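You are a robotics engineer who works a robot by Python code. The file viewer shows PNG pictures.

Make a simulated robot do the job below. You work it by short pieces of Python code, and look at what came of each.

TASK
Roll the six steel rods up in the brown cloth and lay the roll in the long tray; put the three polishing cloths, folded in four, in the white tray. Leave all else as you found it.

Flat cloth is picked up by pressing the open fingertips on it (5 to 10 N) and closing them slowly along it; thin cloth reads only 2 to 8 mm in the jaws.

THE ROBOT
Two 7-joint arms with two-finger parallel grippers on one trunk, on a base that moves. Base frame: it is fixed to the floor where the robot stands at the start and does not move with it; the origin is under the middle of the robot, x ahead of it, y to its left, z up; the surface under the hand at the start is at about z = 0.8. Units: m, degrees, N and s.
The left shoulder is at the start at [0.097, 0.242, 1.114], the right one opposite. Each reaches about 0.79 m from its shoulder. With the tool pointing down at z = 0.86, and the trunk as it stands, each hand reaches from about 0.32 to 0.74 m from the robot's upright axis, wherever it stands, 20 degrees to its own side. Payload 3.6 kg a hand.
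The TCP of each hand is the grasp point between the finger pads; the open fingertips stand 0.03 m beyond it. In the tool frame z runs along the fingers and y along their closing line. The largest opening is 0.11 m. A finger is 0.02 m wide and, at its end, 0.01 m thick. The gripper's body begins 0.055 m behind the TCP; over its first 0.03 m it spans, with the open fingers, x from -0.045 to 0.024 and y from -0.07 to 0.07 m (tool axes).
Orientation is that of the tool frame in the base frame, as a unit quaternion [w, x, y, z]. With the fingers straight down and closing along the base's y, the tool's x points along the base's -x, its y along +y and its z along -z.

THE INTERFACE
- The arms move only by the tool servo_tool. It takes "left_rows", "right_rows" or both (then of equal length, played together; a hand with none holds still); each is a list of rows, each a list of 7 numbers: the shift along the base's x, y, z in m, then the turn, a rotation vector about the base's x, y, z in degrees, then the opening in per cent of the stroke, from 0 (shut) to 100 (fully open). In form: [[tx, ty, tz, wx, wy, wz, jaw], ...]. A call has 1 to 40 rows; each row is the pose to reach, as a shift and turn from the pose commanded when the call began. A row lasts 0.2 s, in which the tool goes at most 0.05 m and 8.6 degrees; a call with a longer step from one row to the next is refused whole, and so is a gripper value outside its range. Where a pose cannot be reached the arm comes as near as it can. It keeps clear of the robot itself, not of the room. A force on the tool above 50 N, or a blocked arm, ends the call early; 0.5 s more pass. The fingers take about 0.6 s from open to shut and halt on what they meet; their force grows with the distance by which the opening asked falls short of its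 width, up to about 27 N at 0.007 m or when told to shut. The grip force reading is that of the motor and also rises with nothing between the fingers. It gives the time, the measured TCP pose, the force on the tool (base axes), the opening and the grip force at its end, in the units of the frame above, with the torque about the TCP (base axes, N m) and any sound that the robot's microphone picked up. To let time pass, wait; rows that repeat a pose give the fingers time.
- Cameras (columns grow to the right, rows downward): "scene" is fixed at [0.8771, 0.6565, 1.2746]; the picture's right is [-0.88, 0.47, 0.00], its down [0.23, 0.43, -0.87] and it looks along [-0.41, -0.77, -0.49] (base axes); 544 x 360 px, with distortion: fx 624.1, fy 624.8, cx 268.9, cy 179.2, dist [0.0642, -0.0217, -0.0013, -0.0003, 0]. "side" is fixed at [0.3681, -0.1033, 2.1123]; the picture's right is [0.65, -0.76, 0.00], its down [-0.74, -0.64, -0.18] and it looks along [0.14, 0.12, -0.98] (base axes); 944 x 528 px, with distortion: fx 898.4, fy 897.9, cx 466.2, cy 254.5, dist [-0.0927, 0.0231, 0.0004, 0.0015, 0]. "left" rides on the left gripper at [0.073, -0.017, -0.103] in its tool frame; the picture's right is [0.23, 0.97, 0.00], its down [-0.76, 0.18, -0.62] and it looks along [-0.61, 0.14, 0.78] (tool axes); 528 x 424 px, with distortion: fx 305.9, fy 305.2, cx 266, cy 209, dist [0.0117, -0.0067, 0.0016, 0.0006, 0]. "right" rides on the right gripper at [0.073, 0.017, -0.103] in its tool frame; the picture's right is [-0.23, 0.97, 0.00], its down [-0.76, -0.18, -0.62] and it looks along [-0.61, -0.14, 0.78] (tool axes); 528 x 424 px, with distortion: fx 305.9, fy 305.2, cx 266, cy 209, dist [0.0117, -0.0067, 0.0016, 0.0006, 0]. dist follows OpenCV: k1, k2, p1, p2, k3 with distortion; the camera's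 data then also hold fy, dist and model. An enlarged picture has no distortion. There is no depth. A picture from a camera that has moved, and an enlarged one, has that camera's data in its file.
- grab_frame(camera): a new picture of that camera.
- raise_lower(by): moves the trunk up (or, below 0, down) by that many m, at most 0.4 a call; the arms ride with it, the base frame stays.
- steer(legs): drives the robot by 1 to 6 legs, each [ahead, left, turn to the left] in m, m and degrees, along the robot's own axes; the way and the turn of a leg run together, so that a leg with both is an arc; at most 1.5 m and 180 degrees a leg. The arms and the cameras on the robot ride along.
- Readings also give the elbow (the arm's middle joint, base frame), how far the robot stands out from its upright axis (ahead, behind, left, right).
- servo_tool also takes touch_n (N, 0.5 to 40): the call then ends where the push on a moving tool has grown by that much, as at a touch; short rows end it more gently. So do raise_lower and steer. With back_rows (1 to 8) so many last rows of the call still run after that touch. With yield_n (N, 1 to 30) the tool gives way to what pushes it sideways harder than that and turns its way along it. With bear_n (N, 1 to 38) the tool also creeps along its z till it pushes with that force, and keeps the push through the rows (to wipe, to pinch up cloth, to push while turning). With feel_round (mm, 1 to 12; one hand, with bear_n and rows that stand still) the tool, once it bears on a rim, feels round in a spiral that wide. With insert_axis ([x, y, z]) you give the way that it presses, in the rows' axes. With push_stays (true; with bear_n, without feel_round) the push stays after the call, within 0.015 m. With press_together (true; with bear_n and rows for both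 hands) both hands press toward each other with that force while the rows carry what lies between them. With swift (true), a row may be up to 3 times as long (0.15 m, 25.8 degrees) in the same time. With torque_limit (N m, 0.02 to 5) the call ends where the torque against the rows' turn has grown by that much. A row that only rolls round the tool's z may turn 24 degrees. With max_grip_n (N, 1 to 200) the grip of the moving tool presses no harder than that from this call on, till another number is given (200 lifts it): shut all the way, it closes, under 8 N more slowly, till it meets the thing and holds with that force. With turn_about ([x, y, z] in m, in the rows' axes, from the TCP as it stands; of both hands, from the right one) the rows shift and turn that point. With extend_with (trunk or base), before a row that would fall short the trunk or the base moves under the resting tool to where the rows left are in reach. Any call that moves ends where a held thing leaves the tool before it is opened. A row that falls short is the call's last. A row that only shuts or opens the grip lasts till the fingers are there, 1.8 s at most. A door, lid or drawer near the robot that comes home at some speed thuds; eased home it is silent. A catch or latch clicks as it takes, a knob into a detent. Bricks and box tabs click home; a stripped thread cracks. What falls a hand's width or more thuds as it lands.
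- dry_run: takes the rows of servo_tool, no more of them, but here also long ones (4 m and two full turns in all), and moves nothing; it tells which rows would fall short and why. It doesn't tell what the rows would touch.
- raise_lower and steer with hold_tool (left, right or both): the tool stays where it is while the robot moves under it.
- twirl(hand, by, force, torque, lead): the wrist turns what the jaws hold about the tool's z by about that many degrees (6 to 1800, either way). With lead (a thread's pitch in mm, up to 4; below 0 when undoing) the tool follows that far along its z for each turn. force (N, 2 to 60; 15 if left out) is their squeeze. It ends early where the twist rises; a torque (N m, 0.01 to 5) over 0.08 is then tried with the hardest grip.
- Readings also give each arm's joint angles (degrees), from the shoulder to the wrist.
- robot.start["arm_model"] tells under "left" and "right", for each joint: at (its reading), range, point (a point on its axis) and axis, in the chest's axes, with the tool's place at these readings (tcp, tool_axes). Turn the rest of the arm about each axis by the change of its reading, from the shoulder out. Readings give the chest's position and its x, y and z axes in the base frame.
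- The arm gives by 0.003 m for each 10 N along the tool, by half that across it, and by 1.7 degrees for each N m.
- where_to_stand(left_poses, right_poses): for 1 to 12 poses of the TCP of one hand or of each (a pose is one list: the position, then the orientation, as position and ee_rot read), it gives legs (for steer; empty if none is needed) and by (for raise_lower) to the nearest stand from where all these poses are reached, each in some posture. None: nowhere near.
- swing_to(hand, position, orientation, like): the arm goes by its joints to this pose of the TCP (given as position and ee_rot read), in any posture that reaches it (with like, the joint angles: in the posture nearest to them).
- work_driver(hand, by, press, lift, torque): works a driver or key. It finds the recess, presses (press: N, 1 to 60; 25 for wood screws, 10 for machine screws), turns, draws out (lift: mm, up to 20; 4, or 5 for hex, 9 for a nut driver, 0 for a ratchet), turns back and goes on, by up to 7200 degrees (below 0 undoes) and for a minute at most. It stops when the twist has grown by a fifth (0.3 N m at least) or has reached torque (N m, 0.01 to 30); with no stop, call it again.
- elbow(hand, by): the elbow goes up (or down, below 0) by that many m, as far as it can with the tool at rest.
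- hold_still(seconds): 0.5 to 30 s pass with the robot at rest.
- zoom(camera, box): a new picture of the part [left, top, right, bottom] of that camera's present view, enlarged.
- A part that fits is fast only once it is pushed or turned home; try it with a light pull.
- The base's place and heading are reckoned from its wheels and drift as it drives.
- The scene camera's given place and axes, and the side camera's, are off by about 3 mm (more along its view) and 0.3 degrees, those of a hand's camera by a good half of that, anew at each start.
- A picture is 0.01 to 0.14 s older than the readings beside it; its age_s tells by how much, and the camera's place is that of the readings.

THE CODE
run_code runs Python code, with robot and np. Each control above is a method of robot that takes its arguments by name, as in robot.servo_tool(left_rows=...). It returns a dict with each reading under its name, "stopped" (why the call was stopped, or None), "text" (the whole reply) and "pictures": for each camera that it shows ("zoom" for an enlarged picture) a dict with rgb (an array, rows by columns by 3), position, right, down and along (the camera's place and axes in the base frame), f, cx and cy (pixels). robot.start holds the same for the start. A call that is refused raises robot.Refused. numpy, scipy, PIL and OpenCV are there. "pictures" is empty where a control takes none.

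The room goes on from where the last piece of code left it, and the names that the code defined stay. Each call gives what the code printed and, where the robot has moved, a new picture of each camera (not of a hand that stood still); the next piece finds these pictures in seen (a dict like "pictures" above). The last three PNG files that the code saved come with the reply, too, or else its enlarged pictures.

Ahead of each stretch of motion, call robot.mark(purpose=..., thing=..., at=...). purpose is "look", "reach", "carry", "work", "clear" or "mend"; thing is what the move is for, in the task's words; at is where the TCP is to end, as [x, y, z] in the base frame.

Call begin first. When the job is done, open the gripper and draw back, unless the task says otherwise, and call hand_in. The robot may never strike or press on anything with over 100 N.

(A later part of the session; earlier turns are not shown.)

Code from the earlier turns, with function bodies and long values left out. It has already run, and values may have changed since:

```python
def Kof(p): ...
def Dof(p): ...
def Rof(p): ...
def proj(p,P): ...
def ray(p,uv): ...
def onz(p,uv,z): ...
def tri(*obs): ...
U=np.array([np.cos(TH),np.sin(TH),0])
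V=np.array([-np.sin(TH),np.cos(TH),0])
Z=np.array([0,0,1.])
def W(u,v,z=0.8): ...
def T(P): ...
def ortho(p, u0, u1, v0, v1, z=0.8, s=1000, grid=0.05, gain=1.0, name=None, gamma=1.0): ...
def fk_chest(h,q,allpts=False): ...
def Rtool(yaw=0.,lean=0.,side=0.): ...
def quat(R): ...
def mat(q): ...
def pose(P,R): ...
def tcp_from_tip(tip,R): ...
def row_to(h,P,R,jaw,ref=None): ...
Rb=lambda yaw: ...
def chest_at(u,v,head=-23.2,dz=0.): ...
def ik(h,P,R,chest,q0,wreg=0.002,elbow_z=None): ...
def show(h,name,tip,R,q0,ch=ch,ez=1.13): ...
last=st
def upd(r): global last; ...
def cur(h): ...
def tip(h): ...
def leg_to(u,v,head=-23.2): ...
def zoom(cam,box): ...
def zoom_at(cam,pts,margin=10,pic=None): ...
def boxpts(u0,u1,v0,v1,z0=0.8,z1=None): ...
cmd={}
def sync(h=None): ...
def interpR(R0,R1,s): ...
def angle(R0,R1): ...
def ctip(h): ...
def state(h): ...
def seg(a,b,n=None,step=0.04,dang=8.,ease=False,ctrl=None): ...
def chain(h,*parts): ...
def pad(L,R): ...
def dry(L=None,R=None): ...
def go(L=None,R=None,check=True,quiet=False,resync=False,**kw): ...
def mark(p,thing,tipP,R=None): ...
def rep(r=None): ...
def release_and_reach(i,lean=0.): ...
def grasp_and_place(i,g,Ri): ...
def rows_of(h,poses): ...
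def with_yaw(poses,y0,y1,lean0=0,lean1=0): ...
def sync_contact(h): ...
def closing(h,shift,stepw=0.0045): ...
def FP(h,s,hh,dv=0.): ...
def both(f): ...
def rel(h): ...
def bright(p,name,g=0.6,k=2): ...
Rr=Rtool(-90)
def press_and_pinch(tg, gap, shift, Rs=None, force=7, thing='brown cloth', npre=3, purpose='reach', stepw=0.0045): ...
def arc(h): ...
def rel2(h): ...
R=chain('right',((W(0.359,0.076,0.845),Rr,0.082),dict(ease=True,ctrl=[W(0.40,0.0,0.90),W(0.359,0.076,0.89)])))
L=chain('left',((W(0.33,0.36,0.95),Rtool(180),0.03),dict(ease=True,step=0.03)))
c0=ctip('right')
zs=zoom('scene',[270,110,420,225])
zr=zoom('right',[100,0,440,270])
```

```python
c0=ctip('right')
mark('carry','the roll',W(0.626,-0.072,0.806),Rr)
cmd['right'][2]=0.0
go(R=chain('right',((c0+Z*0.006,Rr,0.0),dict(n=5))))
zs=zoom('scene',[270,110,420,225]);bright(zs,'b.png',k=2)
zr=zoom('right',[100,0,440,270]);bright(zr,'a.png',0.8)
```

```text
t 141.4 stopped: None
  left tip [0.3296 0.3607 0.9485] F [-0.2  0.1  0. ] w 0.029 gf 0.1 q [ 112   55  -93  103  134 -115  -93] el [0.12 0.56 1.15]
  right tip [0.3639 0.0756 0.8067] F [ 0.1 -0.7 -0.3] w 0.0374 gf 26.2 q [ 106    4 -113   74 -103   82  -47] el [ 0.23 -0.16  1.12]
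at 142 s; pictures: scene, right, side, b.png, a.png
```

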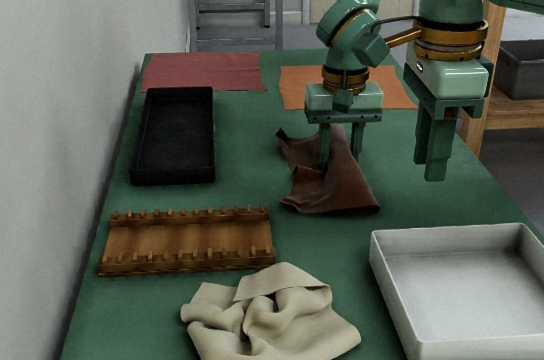

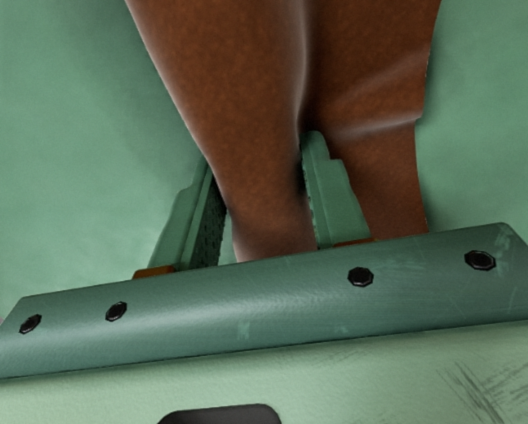

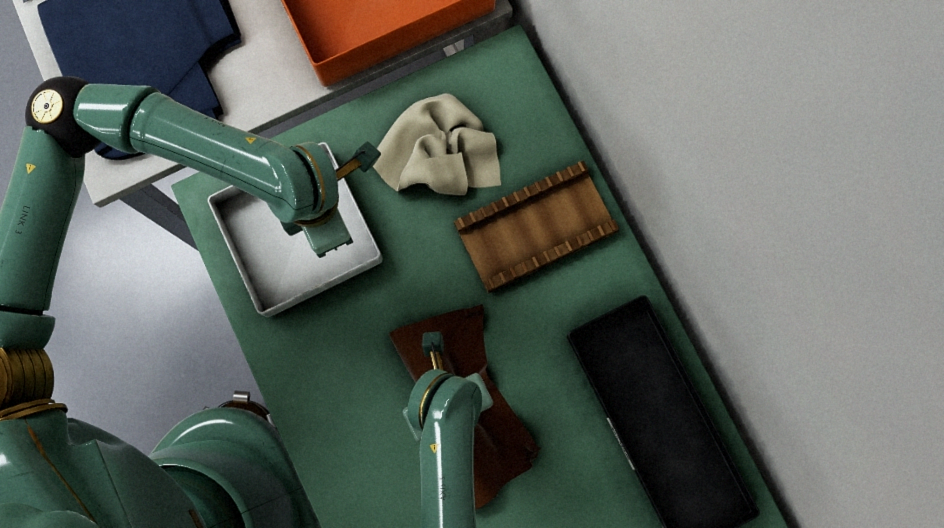

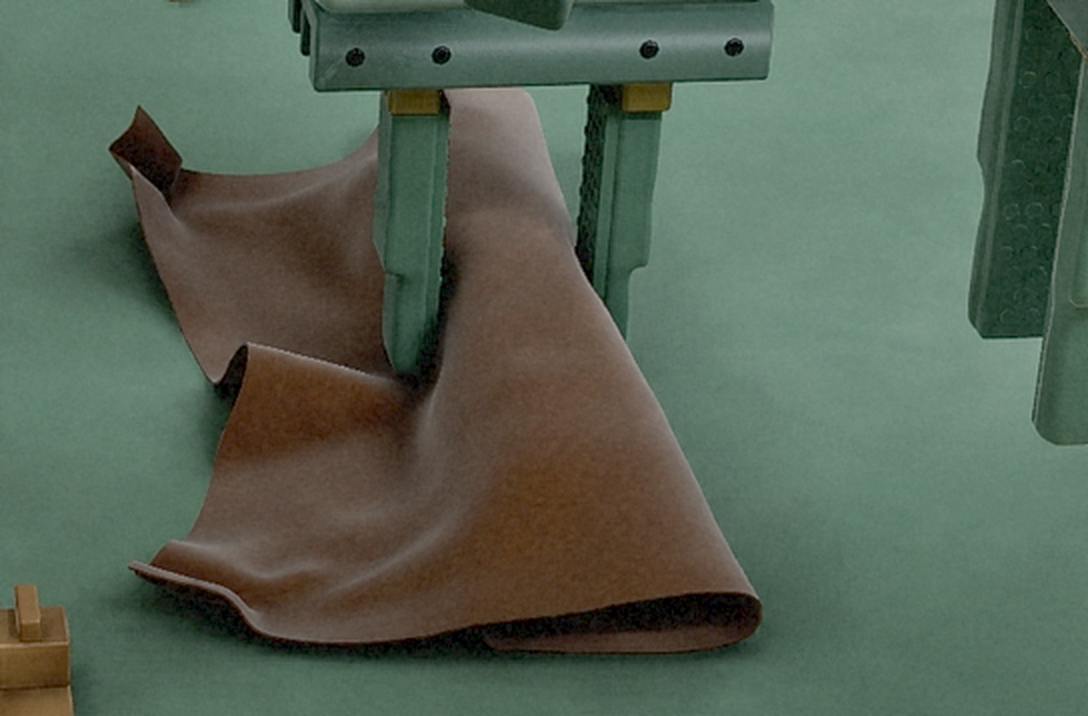

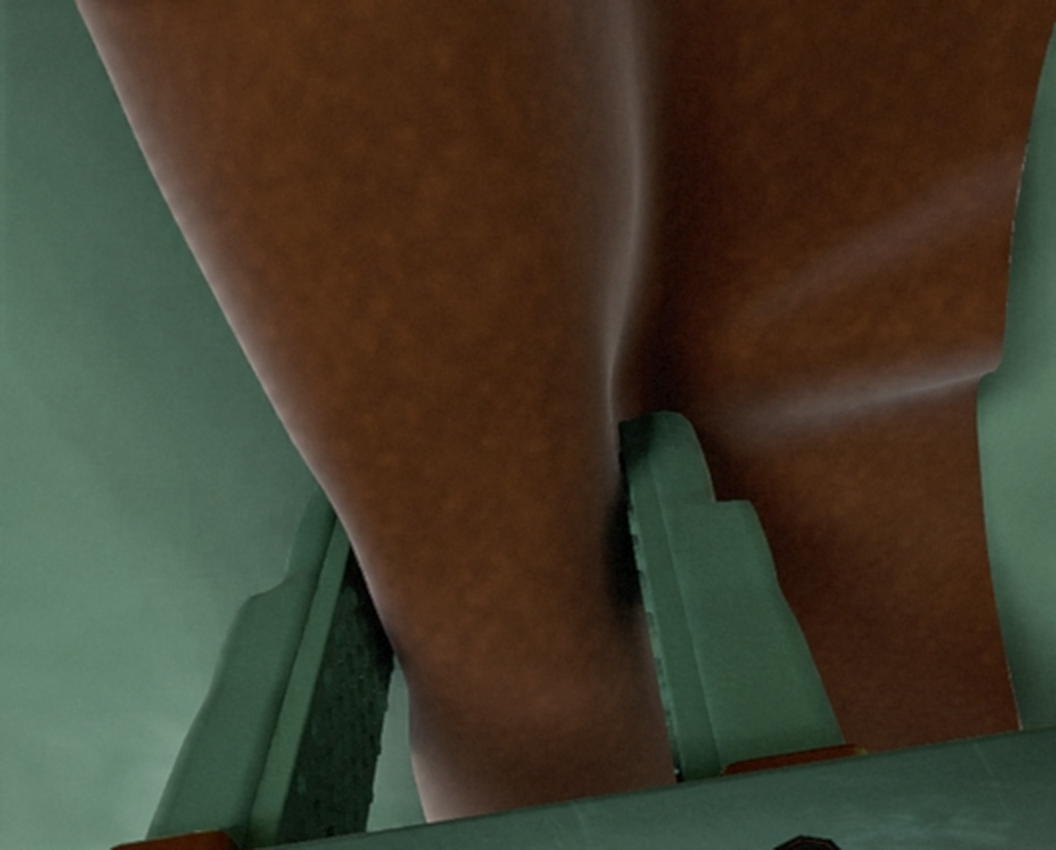

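```python
c0=ctip('right')
go(R=chain('right',((c0+Z*0.016,Rr,0.0),dict(n=8))))
print(T(np.array(last['right_moment'])))
zs=zoom('scene',[270,100,420,225]);bright(zs,'b.png',k=2)
zr=zoom('right',[100,0,440,270]);bright(zr,'a.png',0.8)
```

```text
t 143.7 stopped: None
  left tip [0.3303 0.3606 0.9482] F [-0.3  0.1 -0.1] w 0.029 gf 0.1 q [ 112   55  -93  103  134 -115  -93] el [0.12 0.56 1.15]
  right tip [0.3646 0.0759 0.8195] F [-0.4 -0.3 -9.2] w 0.0253 gf 26.6 q [ 107    5 -113   74 -103   83  -48] el [ 0.23 -0.16  1.13]
[ 0.0105 -0.0499  0.    ]
at 144 s; pictures: scene, right, side, b.png, a.png
```

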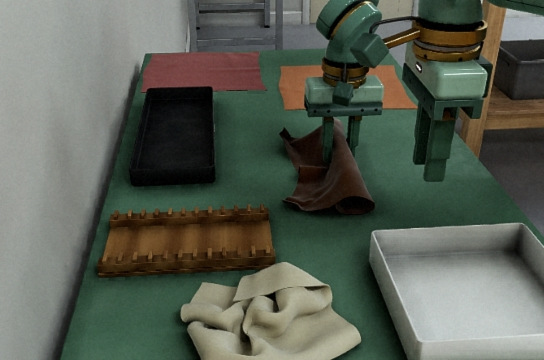

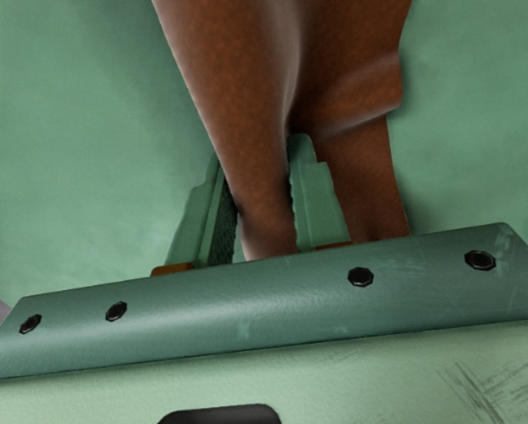

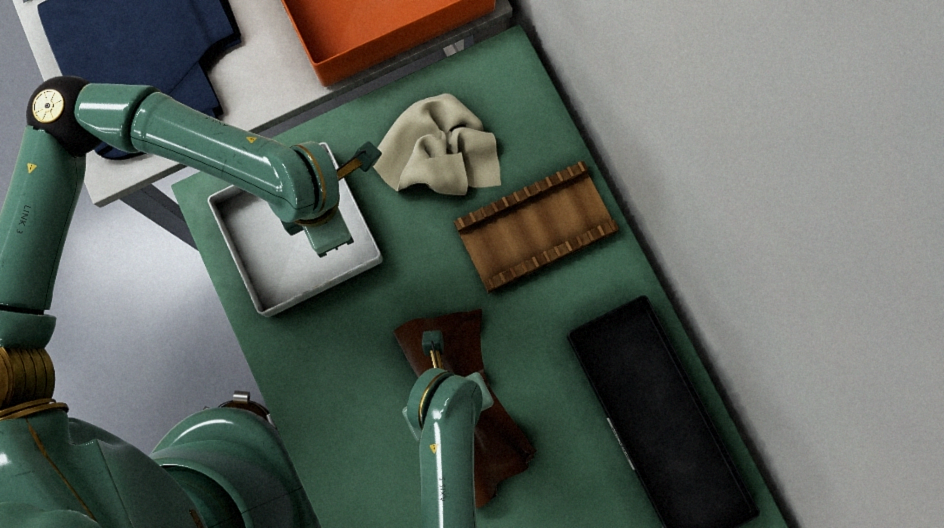

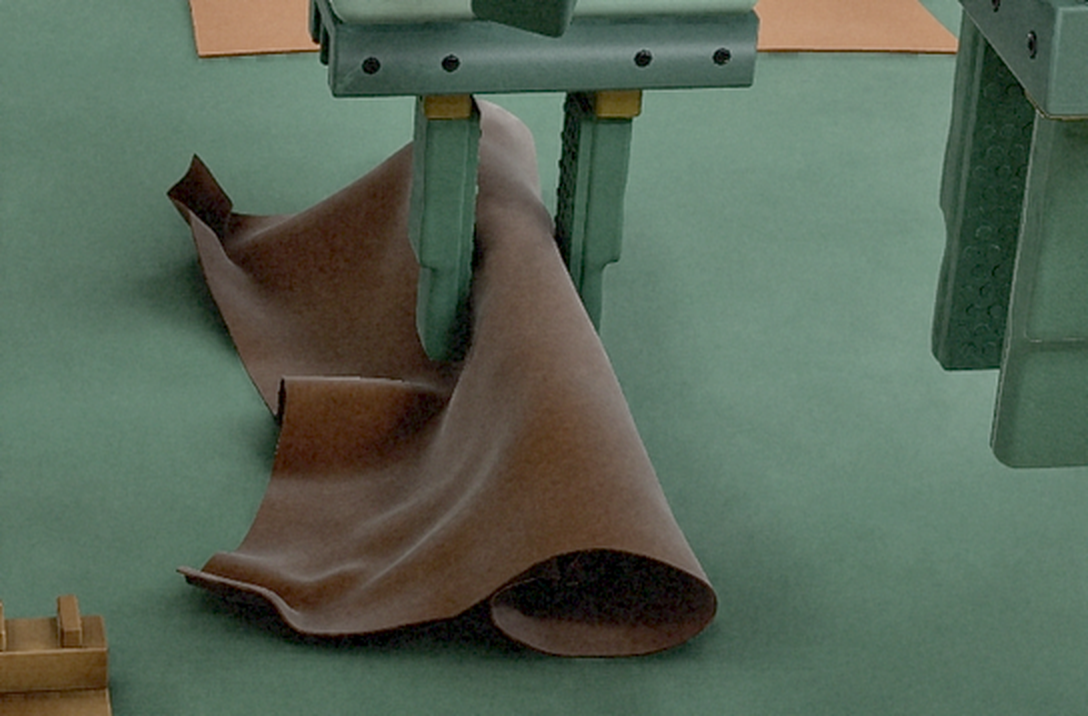

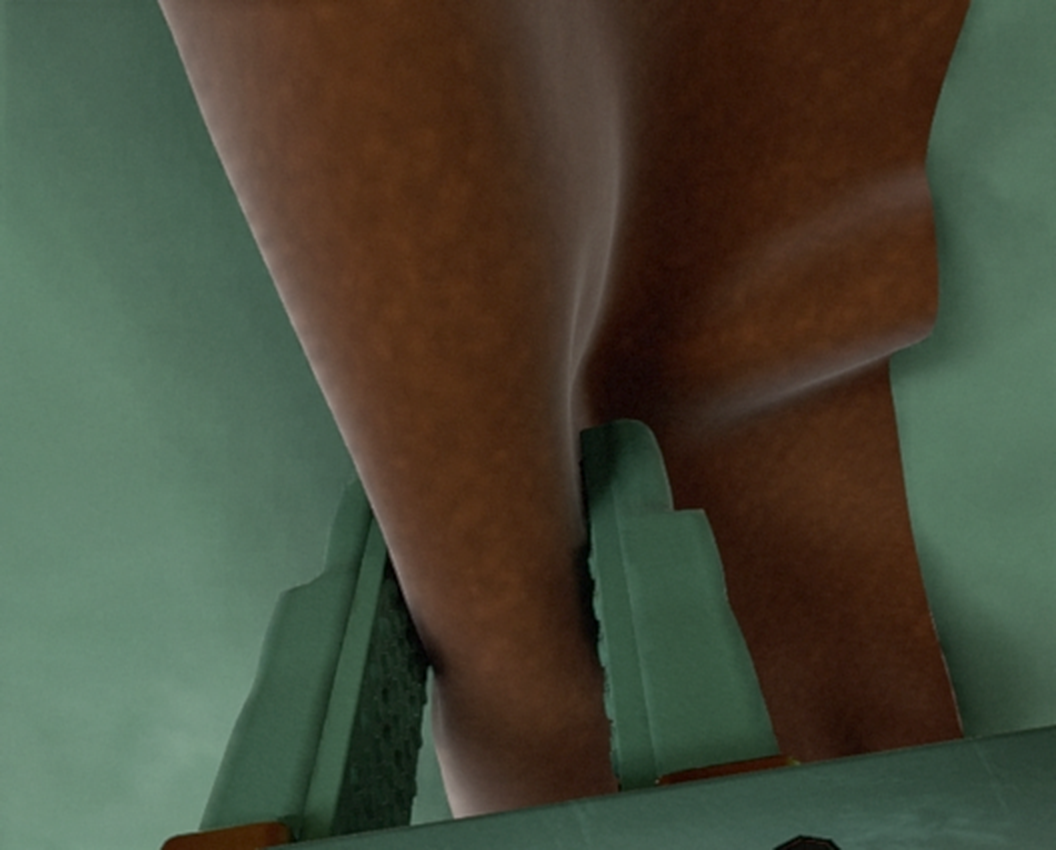

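```python
c0=ctip('right')
go(R=chain('right',((c0+Z*0.062,Rr,0.0),dict(n=8,ease=True))))
print(T(np.array(last['right_moment'])))
zs=zoom('scene',[270,60,430,225]);bright(zs,'b.png',k=2)
zr=zoom('right',[100,0,440,270]);bright(zr,'a.png',0.8)
```

```text
t 145.7 stopped: None
  left tip [0.3301 0.3605 0.9479] F [-0.   0.1 -0.1] w 0.029 gf 0.2 q [ 112   55  -93  103  134 -115  -93] el [0.12 0.56 1.15]
  right tip [0.3649 0.0758 0.8847] F [-0.1 -0.6 -9.2] w 0.0253 gf 26.6 q [ 114    6 -110   76 -100   89  -51] el [ 0.22 -0.17  1.17]
[0.063  0.0053 0.01  ]
at 146 s; pictures: scene, right, side, b.png, a.png
```

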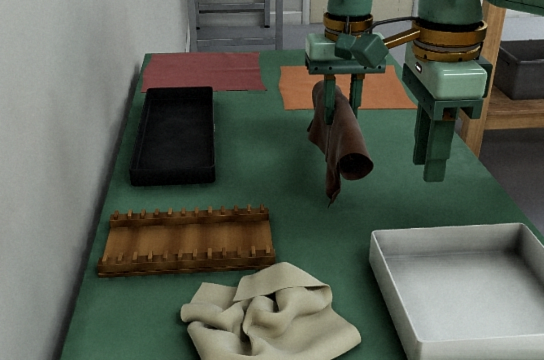

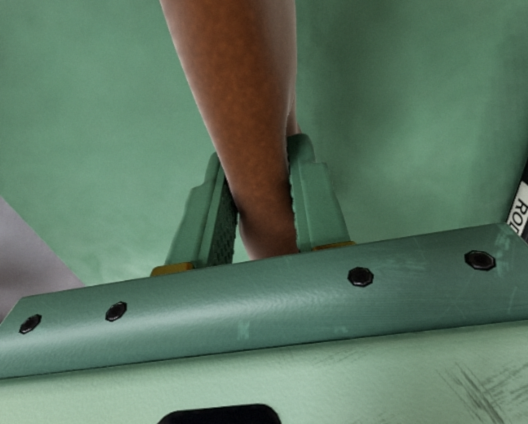

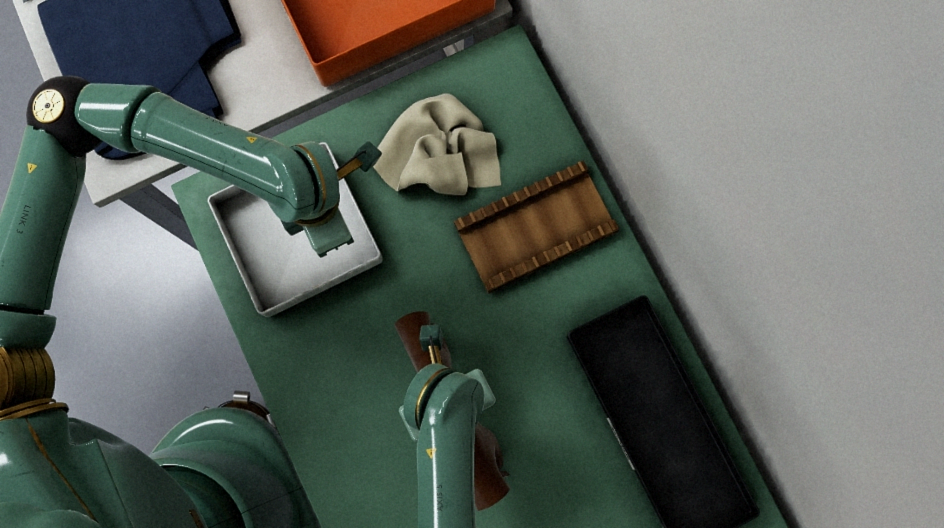

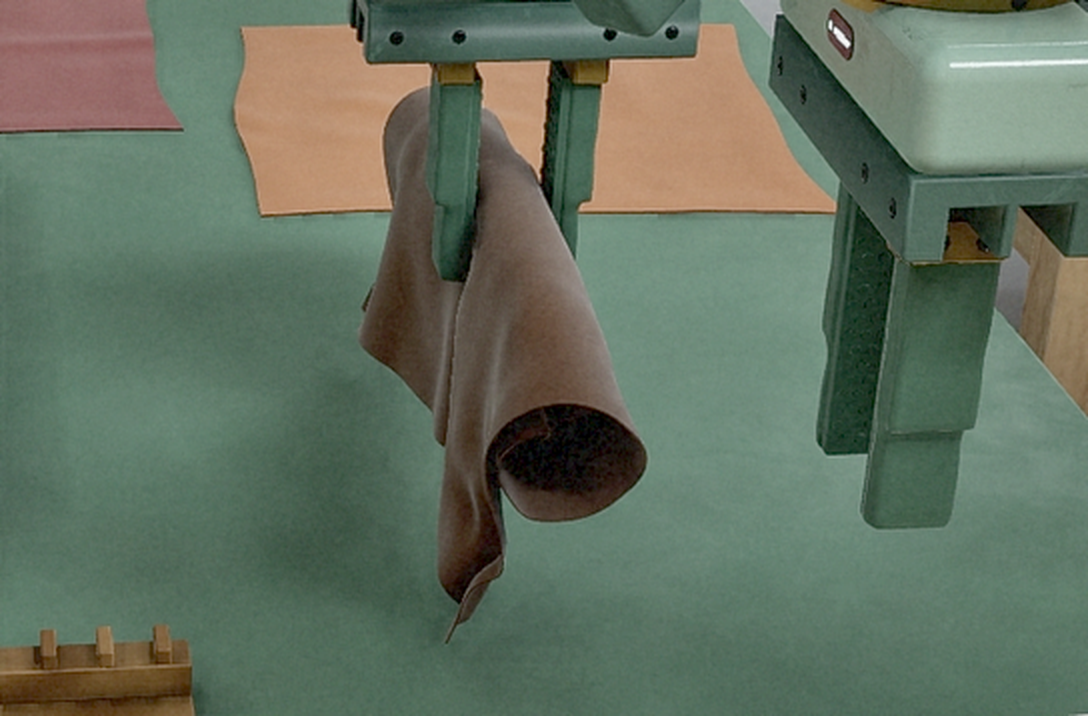

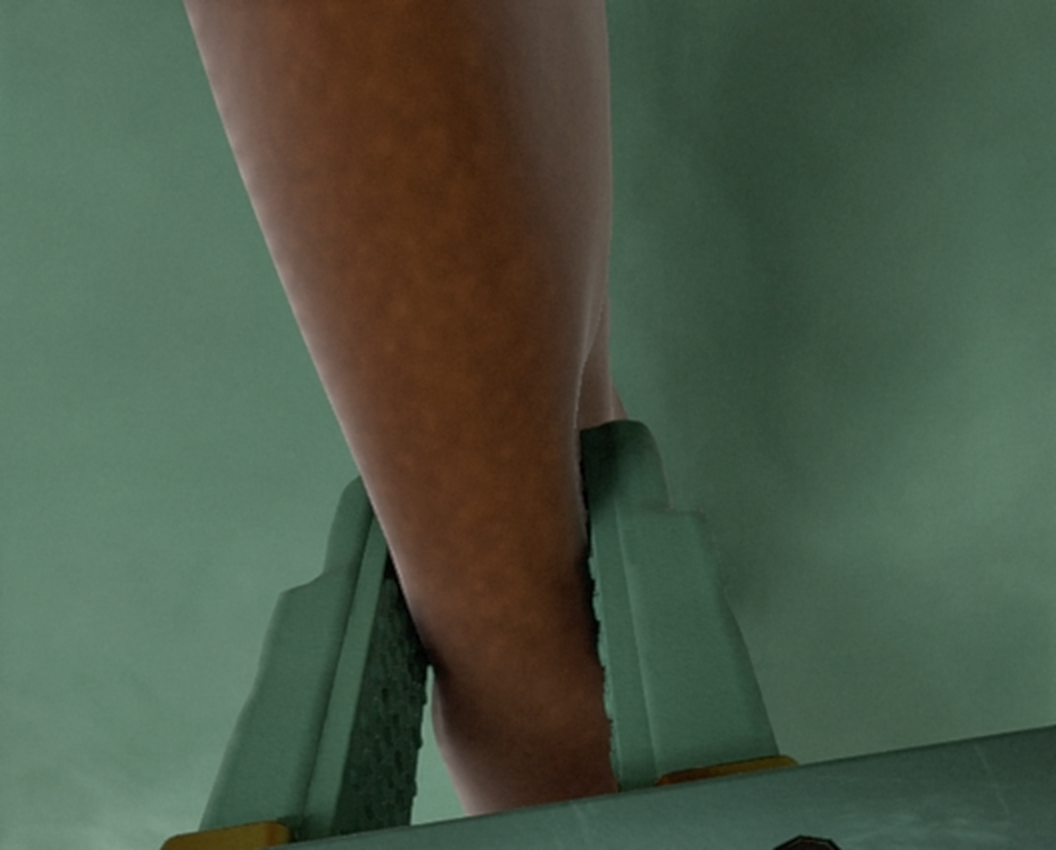

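```python
za=zoom('scene',[115,70,235,200]);bright(za,'a.png',0.4,2)
zb=zoom('side',[540,280,790,528]);bright(zb,'b.png',0.4,1)
```

```text
at 146 s; pictures: a.png, b.png
```

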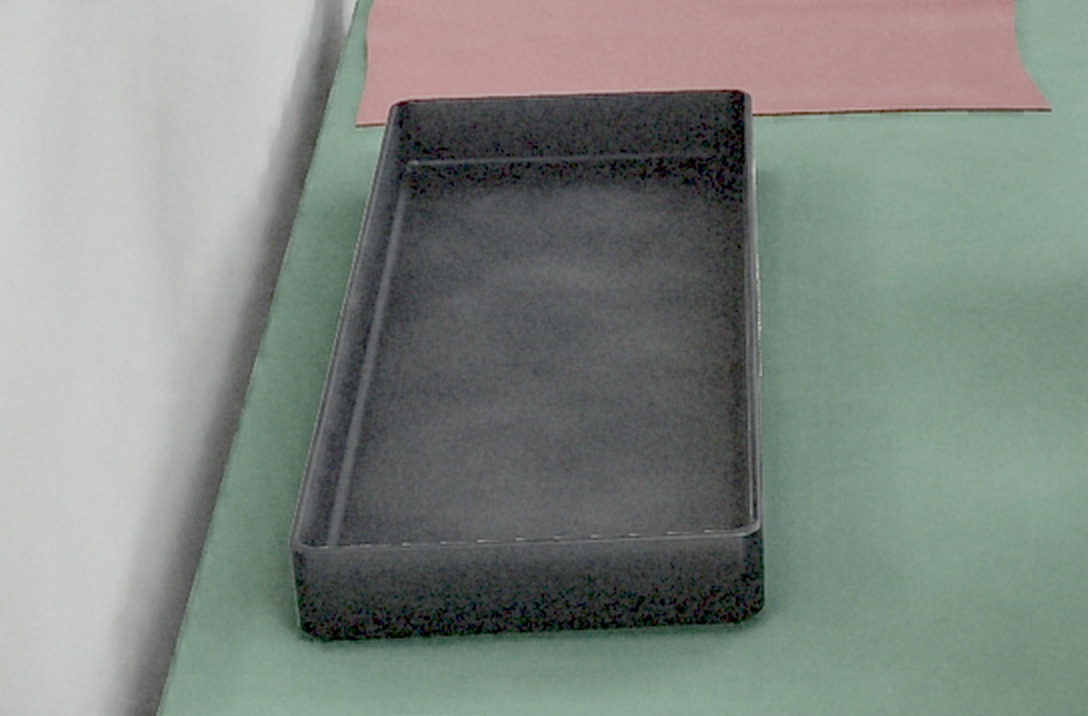

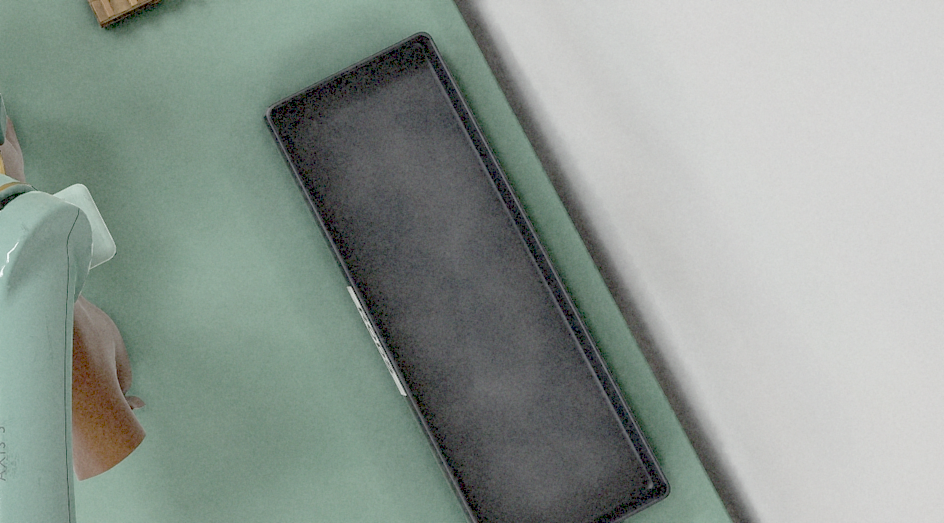

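```python
for a,b in (((758/2,530/2),(268,110)),((294/2,545/2),(427,33)),((394/2,102/2),(669,494))):
    X,e=tri((za,a),(zb,b));print(T(X),e[0])
upd(robot.steer(legs=[leg_to(-0.12,0.08)]))
sync('left');sync_contact('right');cmd['right'][1]=mat(last['right_ee_rot']);rep()
print(T(np.array(last['robot x, y, heading'][:2]+[0])),last['robot x, y, heading'])
```

```text
[0.5637 0.0983 0.828 ] 0.002565365000967464
[0.6894 0.0974 0.8282] 0.0012063303119906985
[ 0.6904 -0.2478  0.8262] 5.759980295815789e-05
t 149.2 stopped: None
  left tip [0.3916 0.364  0.9486] F [-0.3 -0.3 -0.3] w 0.029 gf 0.0 q [ 112   55  -93  103  134 -115  -93] el [0.18 0.56 1.15]
  right tip [0.4274 0.0796 0.8855] F [-0.2 -0.2 -9.1] w 0.0253 gf 26.6 q [ 115    6 -110   76 -100   89  -51] el [ 0.29 -0.17  1.17]
[-0.1162  0.0823  0.    ] [-0.0744, 0.1214, -23.4]
at 149 s; pictures: scene, right, left, side
```

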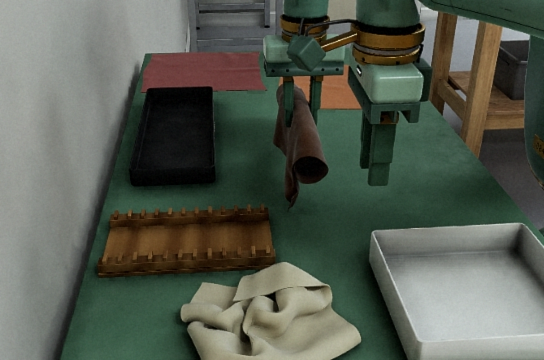

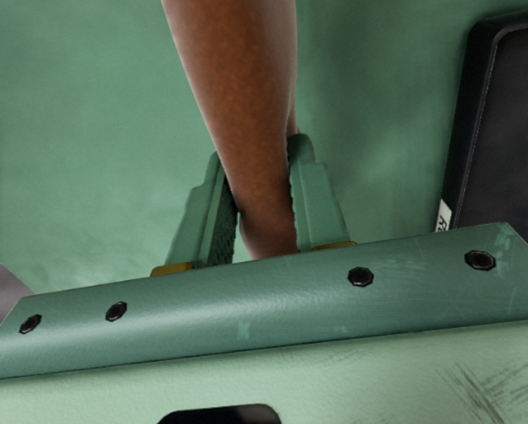

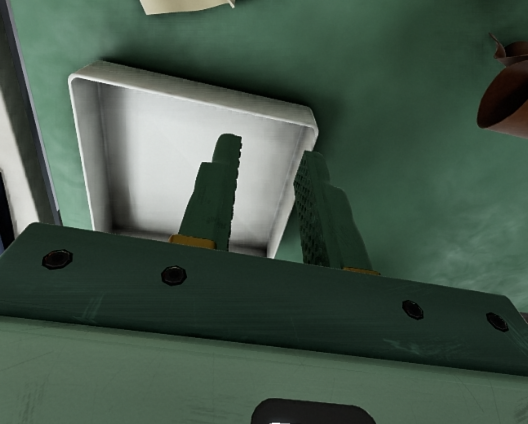

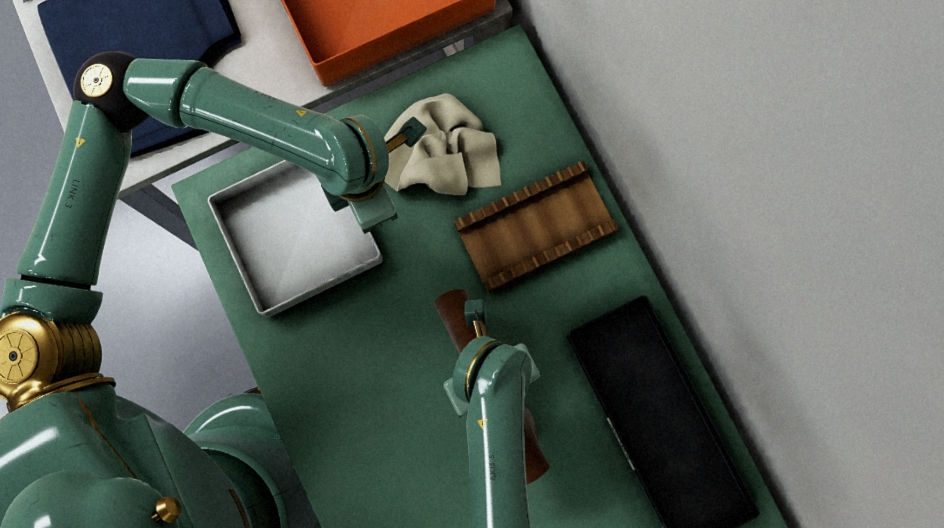

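```python
R=chain('right',((W(0.578,-0.072,0.866),Rtool(-90,-14),0.0),dict(n=13,ease=True,ctrl=[W(0.44,-0.06,0.888),W(0.49,-0.072,0.872)])))
R2=seg(R[-1],(W(0.636,-0.072,0.826),Rtool(-90,-33),0.0),n=8,ctrl=[W(0.615,-0.072,0.855)])
print(dry(R=R+R2))
go(R=R)
zs=zoom('scene',[130,60,300,210]);bright(zs,'b.png',0.45,k=2)
```

```text
every row is in reach
t 153.9 stopped: None
  left tip [0.3921 0.3639 0.9482] F [ 0.2 -0.1 -0.1] w 0.029 gf 0.2 q [ 112   55  -93  103  134 -115  -93] el [0.18 0.56 1.15]
  right tip [ 0.5775 -0.0722  0.8622] F [-1.1 -0.2 -8.9] w 0.0253 gf 26.7 q [ 109   16 -113   58 -104   76  -70] el [ 0.29 -0.22  1.14]
at 154 s; pictures: scene, right, side, b.png
```

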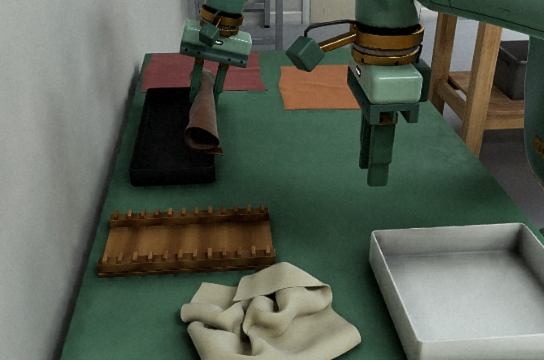

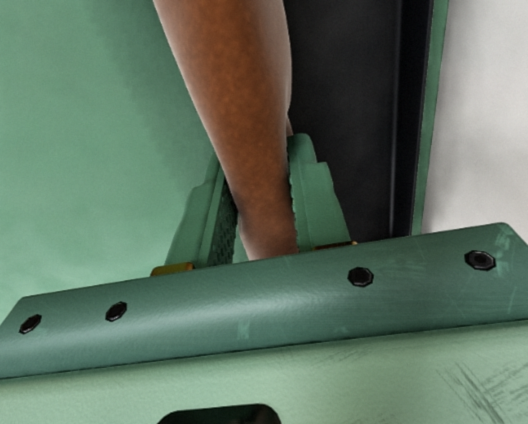

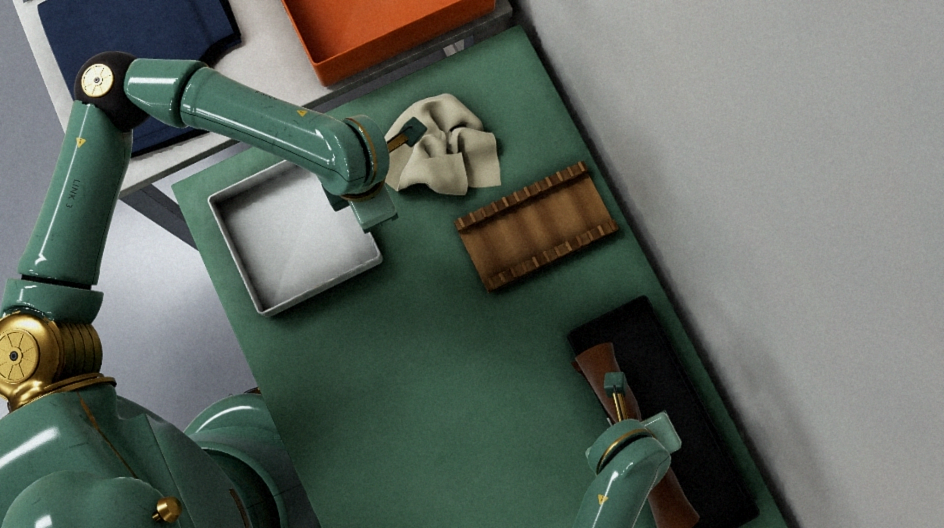

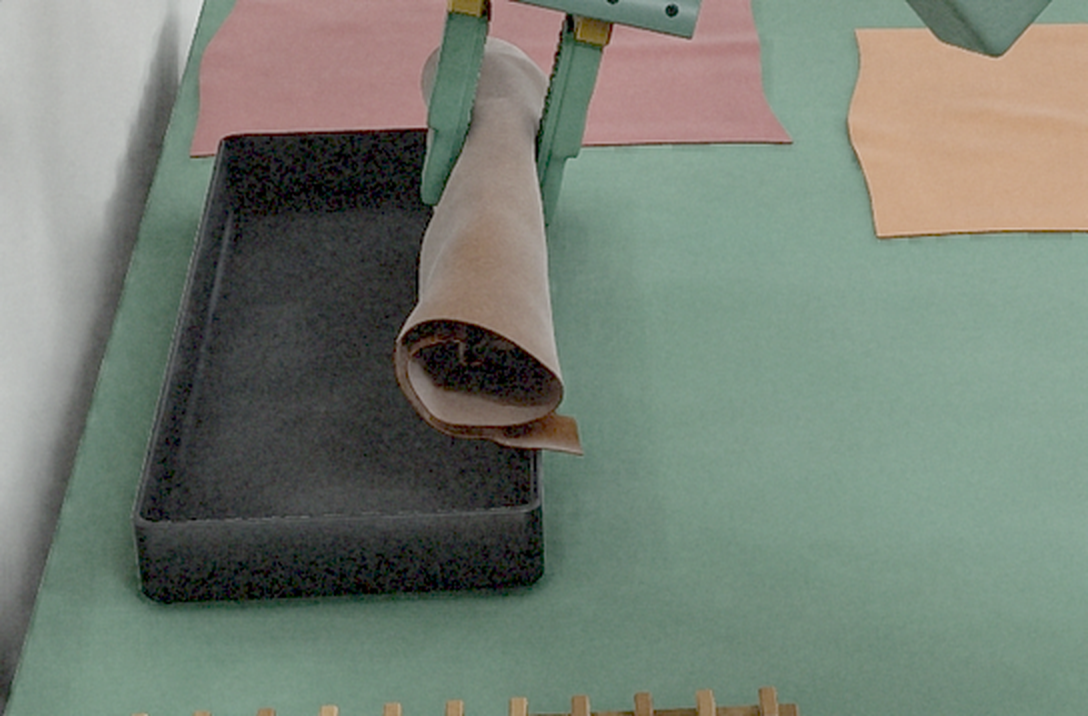

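```python
R=chain('right',((W(0.633,-0.073,0.836),Rtool(-90,-32),0.0),dict(n=8,ctrl=[W(0.605,-0.072,0.864),W(0.612,-0.073,0.842)])))
go(R=R)
zs=zoom('scene',[115,60,265,200]);bright(zs,'b.png',0.45,k=2)
```

```text
t 159.3 stopped: None
  left tip [0.3922 0.3639 0.9482] F [ 0.  -0.3  0. ] w 0.029 gf 0.2 q [ 112   55  -93  103  134 -115  -93] el [0.18 0.56 1.15]
  right tip [ 0.6328 -0.0732  0.8328] F [-1.9 -0.5 -8.9] w 0.0253 gf 26.3 q [ 103   17 -114   59 -118   56  -51] el [ 0.29 -0.23  1.11]
at 159 s; pictures: scene, right, side, b.png
```

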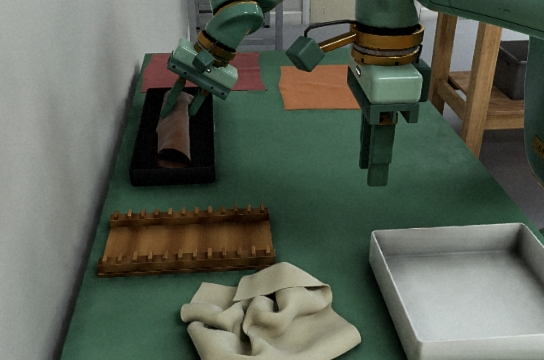

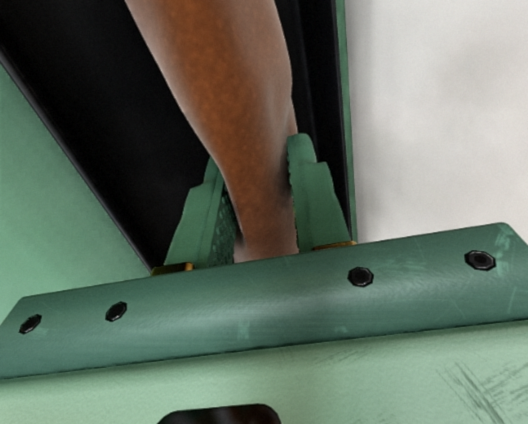

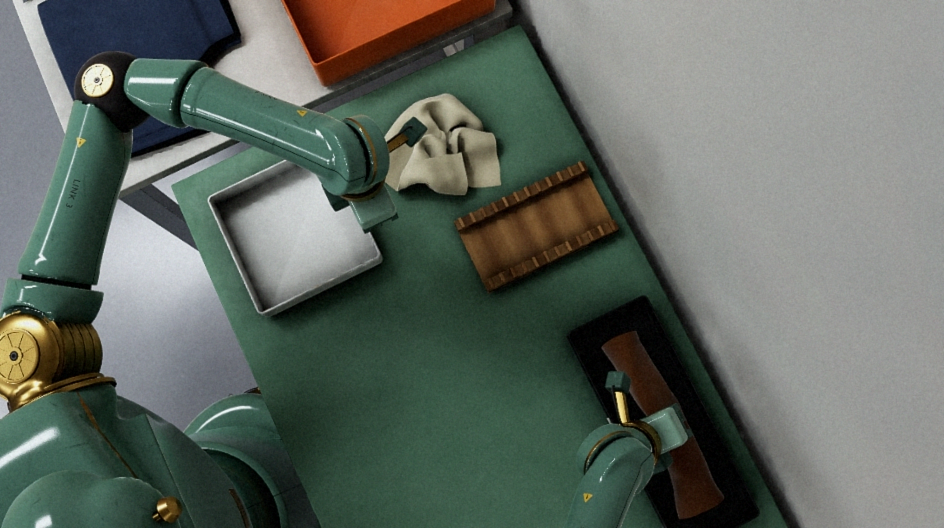

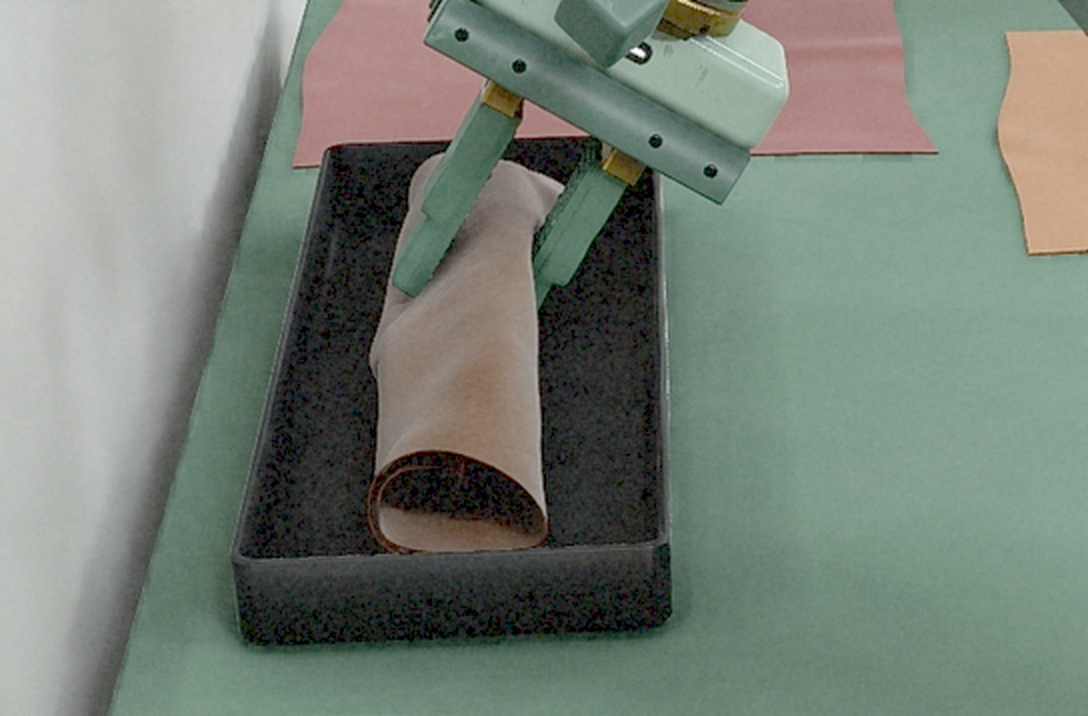

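```python
go(R=chain('right',((W(0.636,-0.073,0.812),Rtool(-90,-36),0.0),dict(n=9))),touch_n=7.5)
zs=zoom('scene',[115,60,265,200]);bright(zs,'b.png',0.45,k=2)
zr=zoom('right',[100,0,440,270]);bright(zr,'a.png',0.7)
```

```text
t 161.6 stopped: stopped in row 8 (right hand): the force on the tool changed by as much as was asked; the commanded pose now lies on the row's line, as far along as the tool got
  left tip [0.3915 0.3641 0.9482] F [-0.2 -0.1 -0.4] w 0.029 gf 0.0 q [ 112   55  -93  103  134 -115  -93] el [0.18 0.56 1.15]
  right tip [ 0.6337 -0.0733  0.8211] F [-1.4 -1.1 -2.2] w 0.0203 gf 21.4 q [ 102   18 -115   61 -124   53  -44] el [ 0.28 -0.23  1.1 ]
   stopped in row 8 (right hand): the force on the tool changed by as much as was asked; the commanded pose now lies on the row's line, as far along as the tool got
at 162 s; pictures: scene, right, side, b.png, a.png
```

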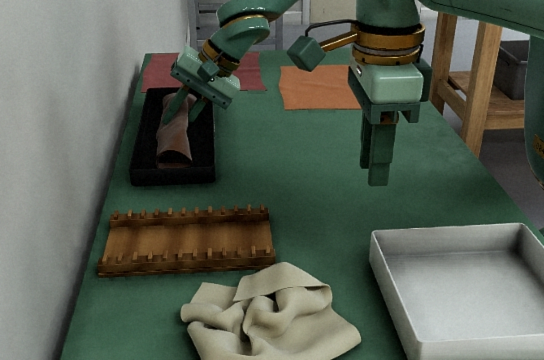

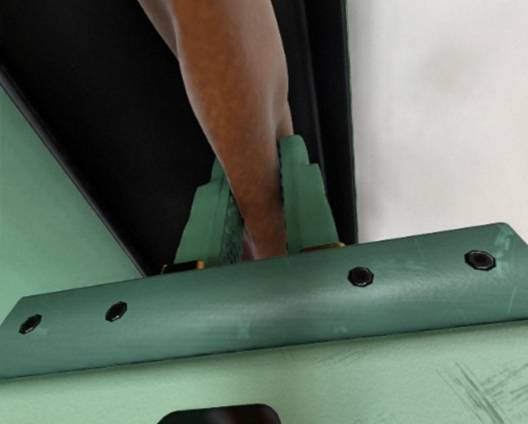

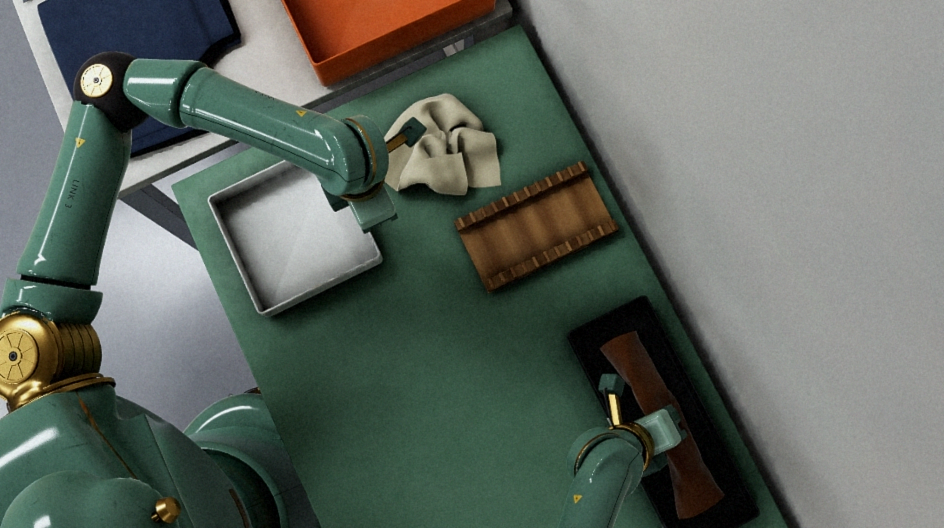

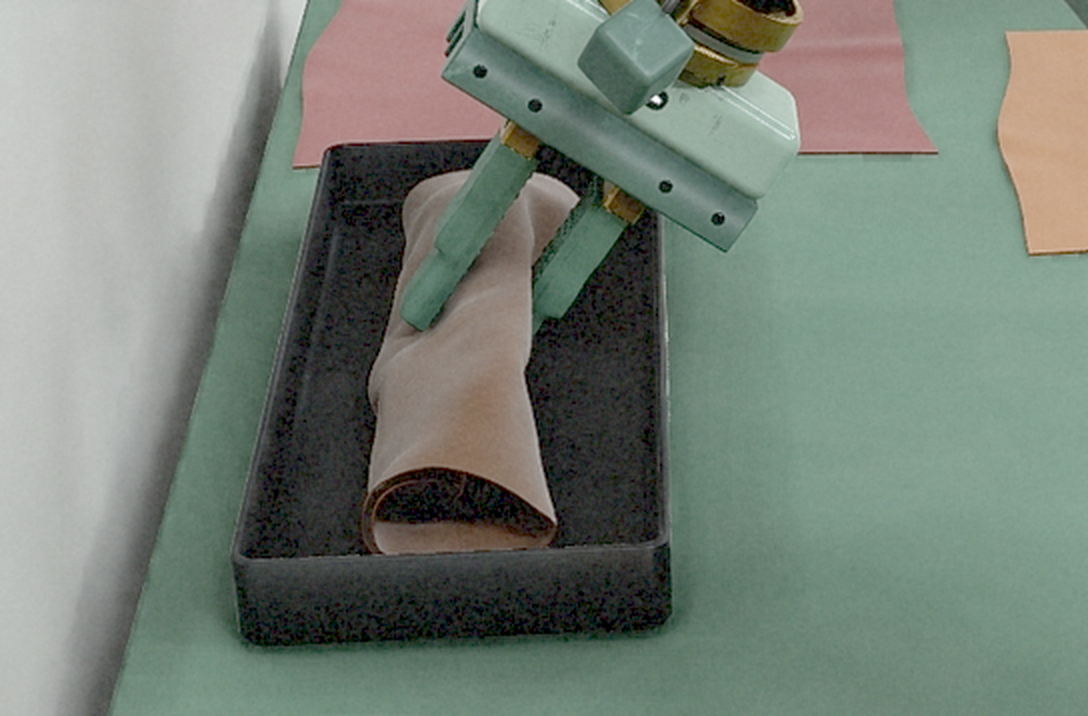

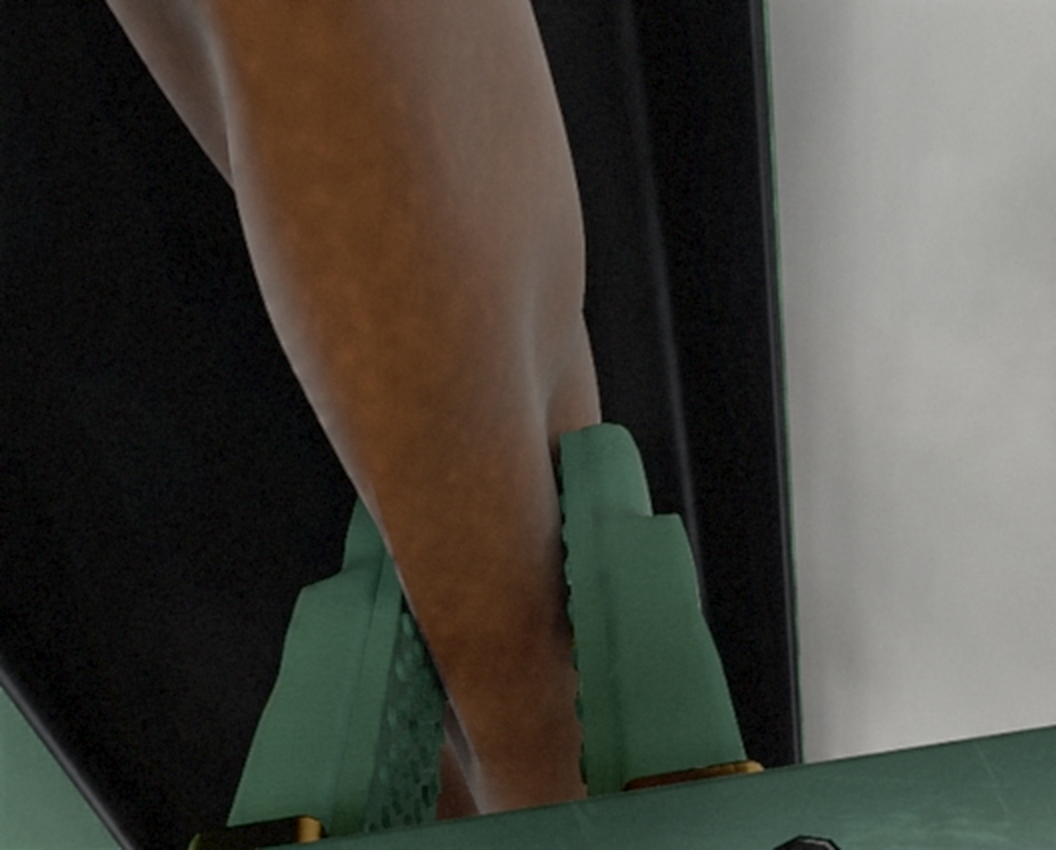

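```python
cmd['right'][2]=0.0203
P,Rc,_=state('right')
P1=P-U*0.008+Z*0.004
P2=P1-U*0.018+Z*0.02
P3=W(0.56,-0.073,0.90)
mark('clear','the roll',P3,Rtool(-90,-20))
go(R=chain('right',((P1,Rc,0.044),dict(n=5)),((P2,Rc,0.05),dict(n=4)),((P3,Rtool(-90,-20),0.05),dict(n=4))))
zs=zoom('scene',[115,60,265,200]);bright(zs,'b.png',0.45,k=2)
zr=zoom('right',[200,0,528,270]);bright(zr,'a.png',0.6)
```

```text
t 166.4 stopped: None
  left tip [0.3915 0.3642 0.9483] F [-0.1 -0.1 -0.3] w 0.029 gf 0.2 q [ 112   55  -93  103  134 -115  -93] el [0.18 0.56 1.15]
  right tip [ 0.5614 -0.0727  0.8976] F [-1.  -0.4 -0.1] w 0.0505 gf 0.1 q [ 115   23 -114   74 -109   73  -58] el [ 0.27 -0.26  1.17]
at 166 s; pictures: scene, right, side, b.png, a.png
```

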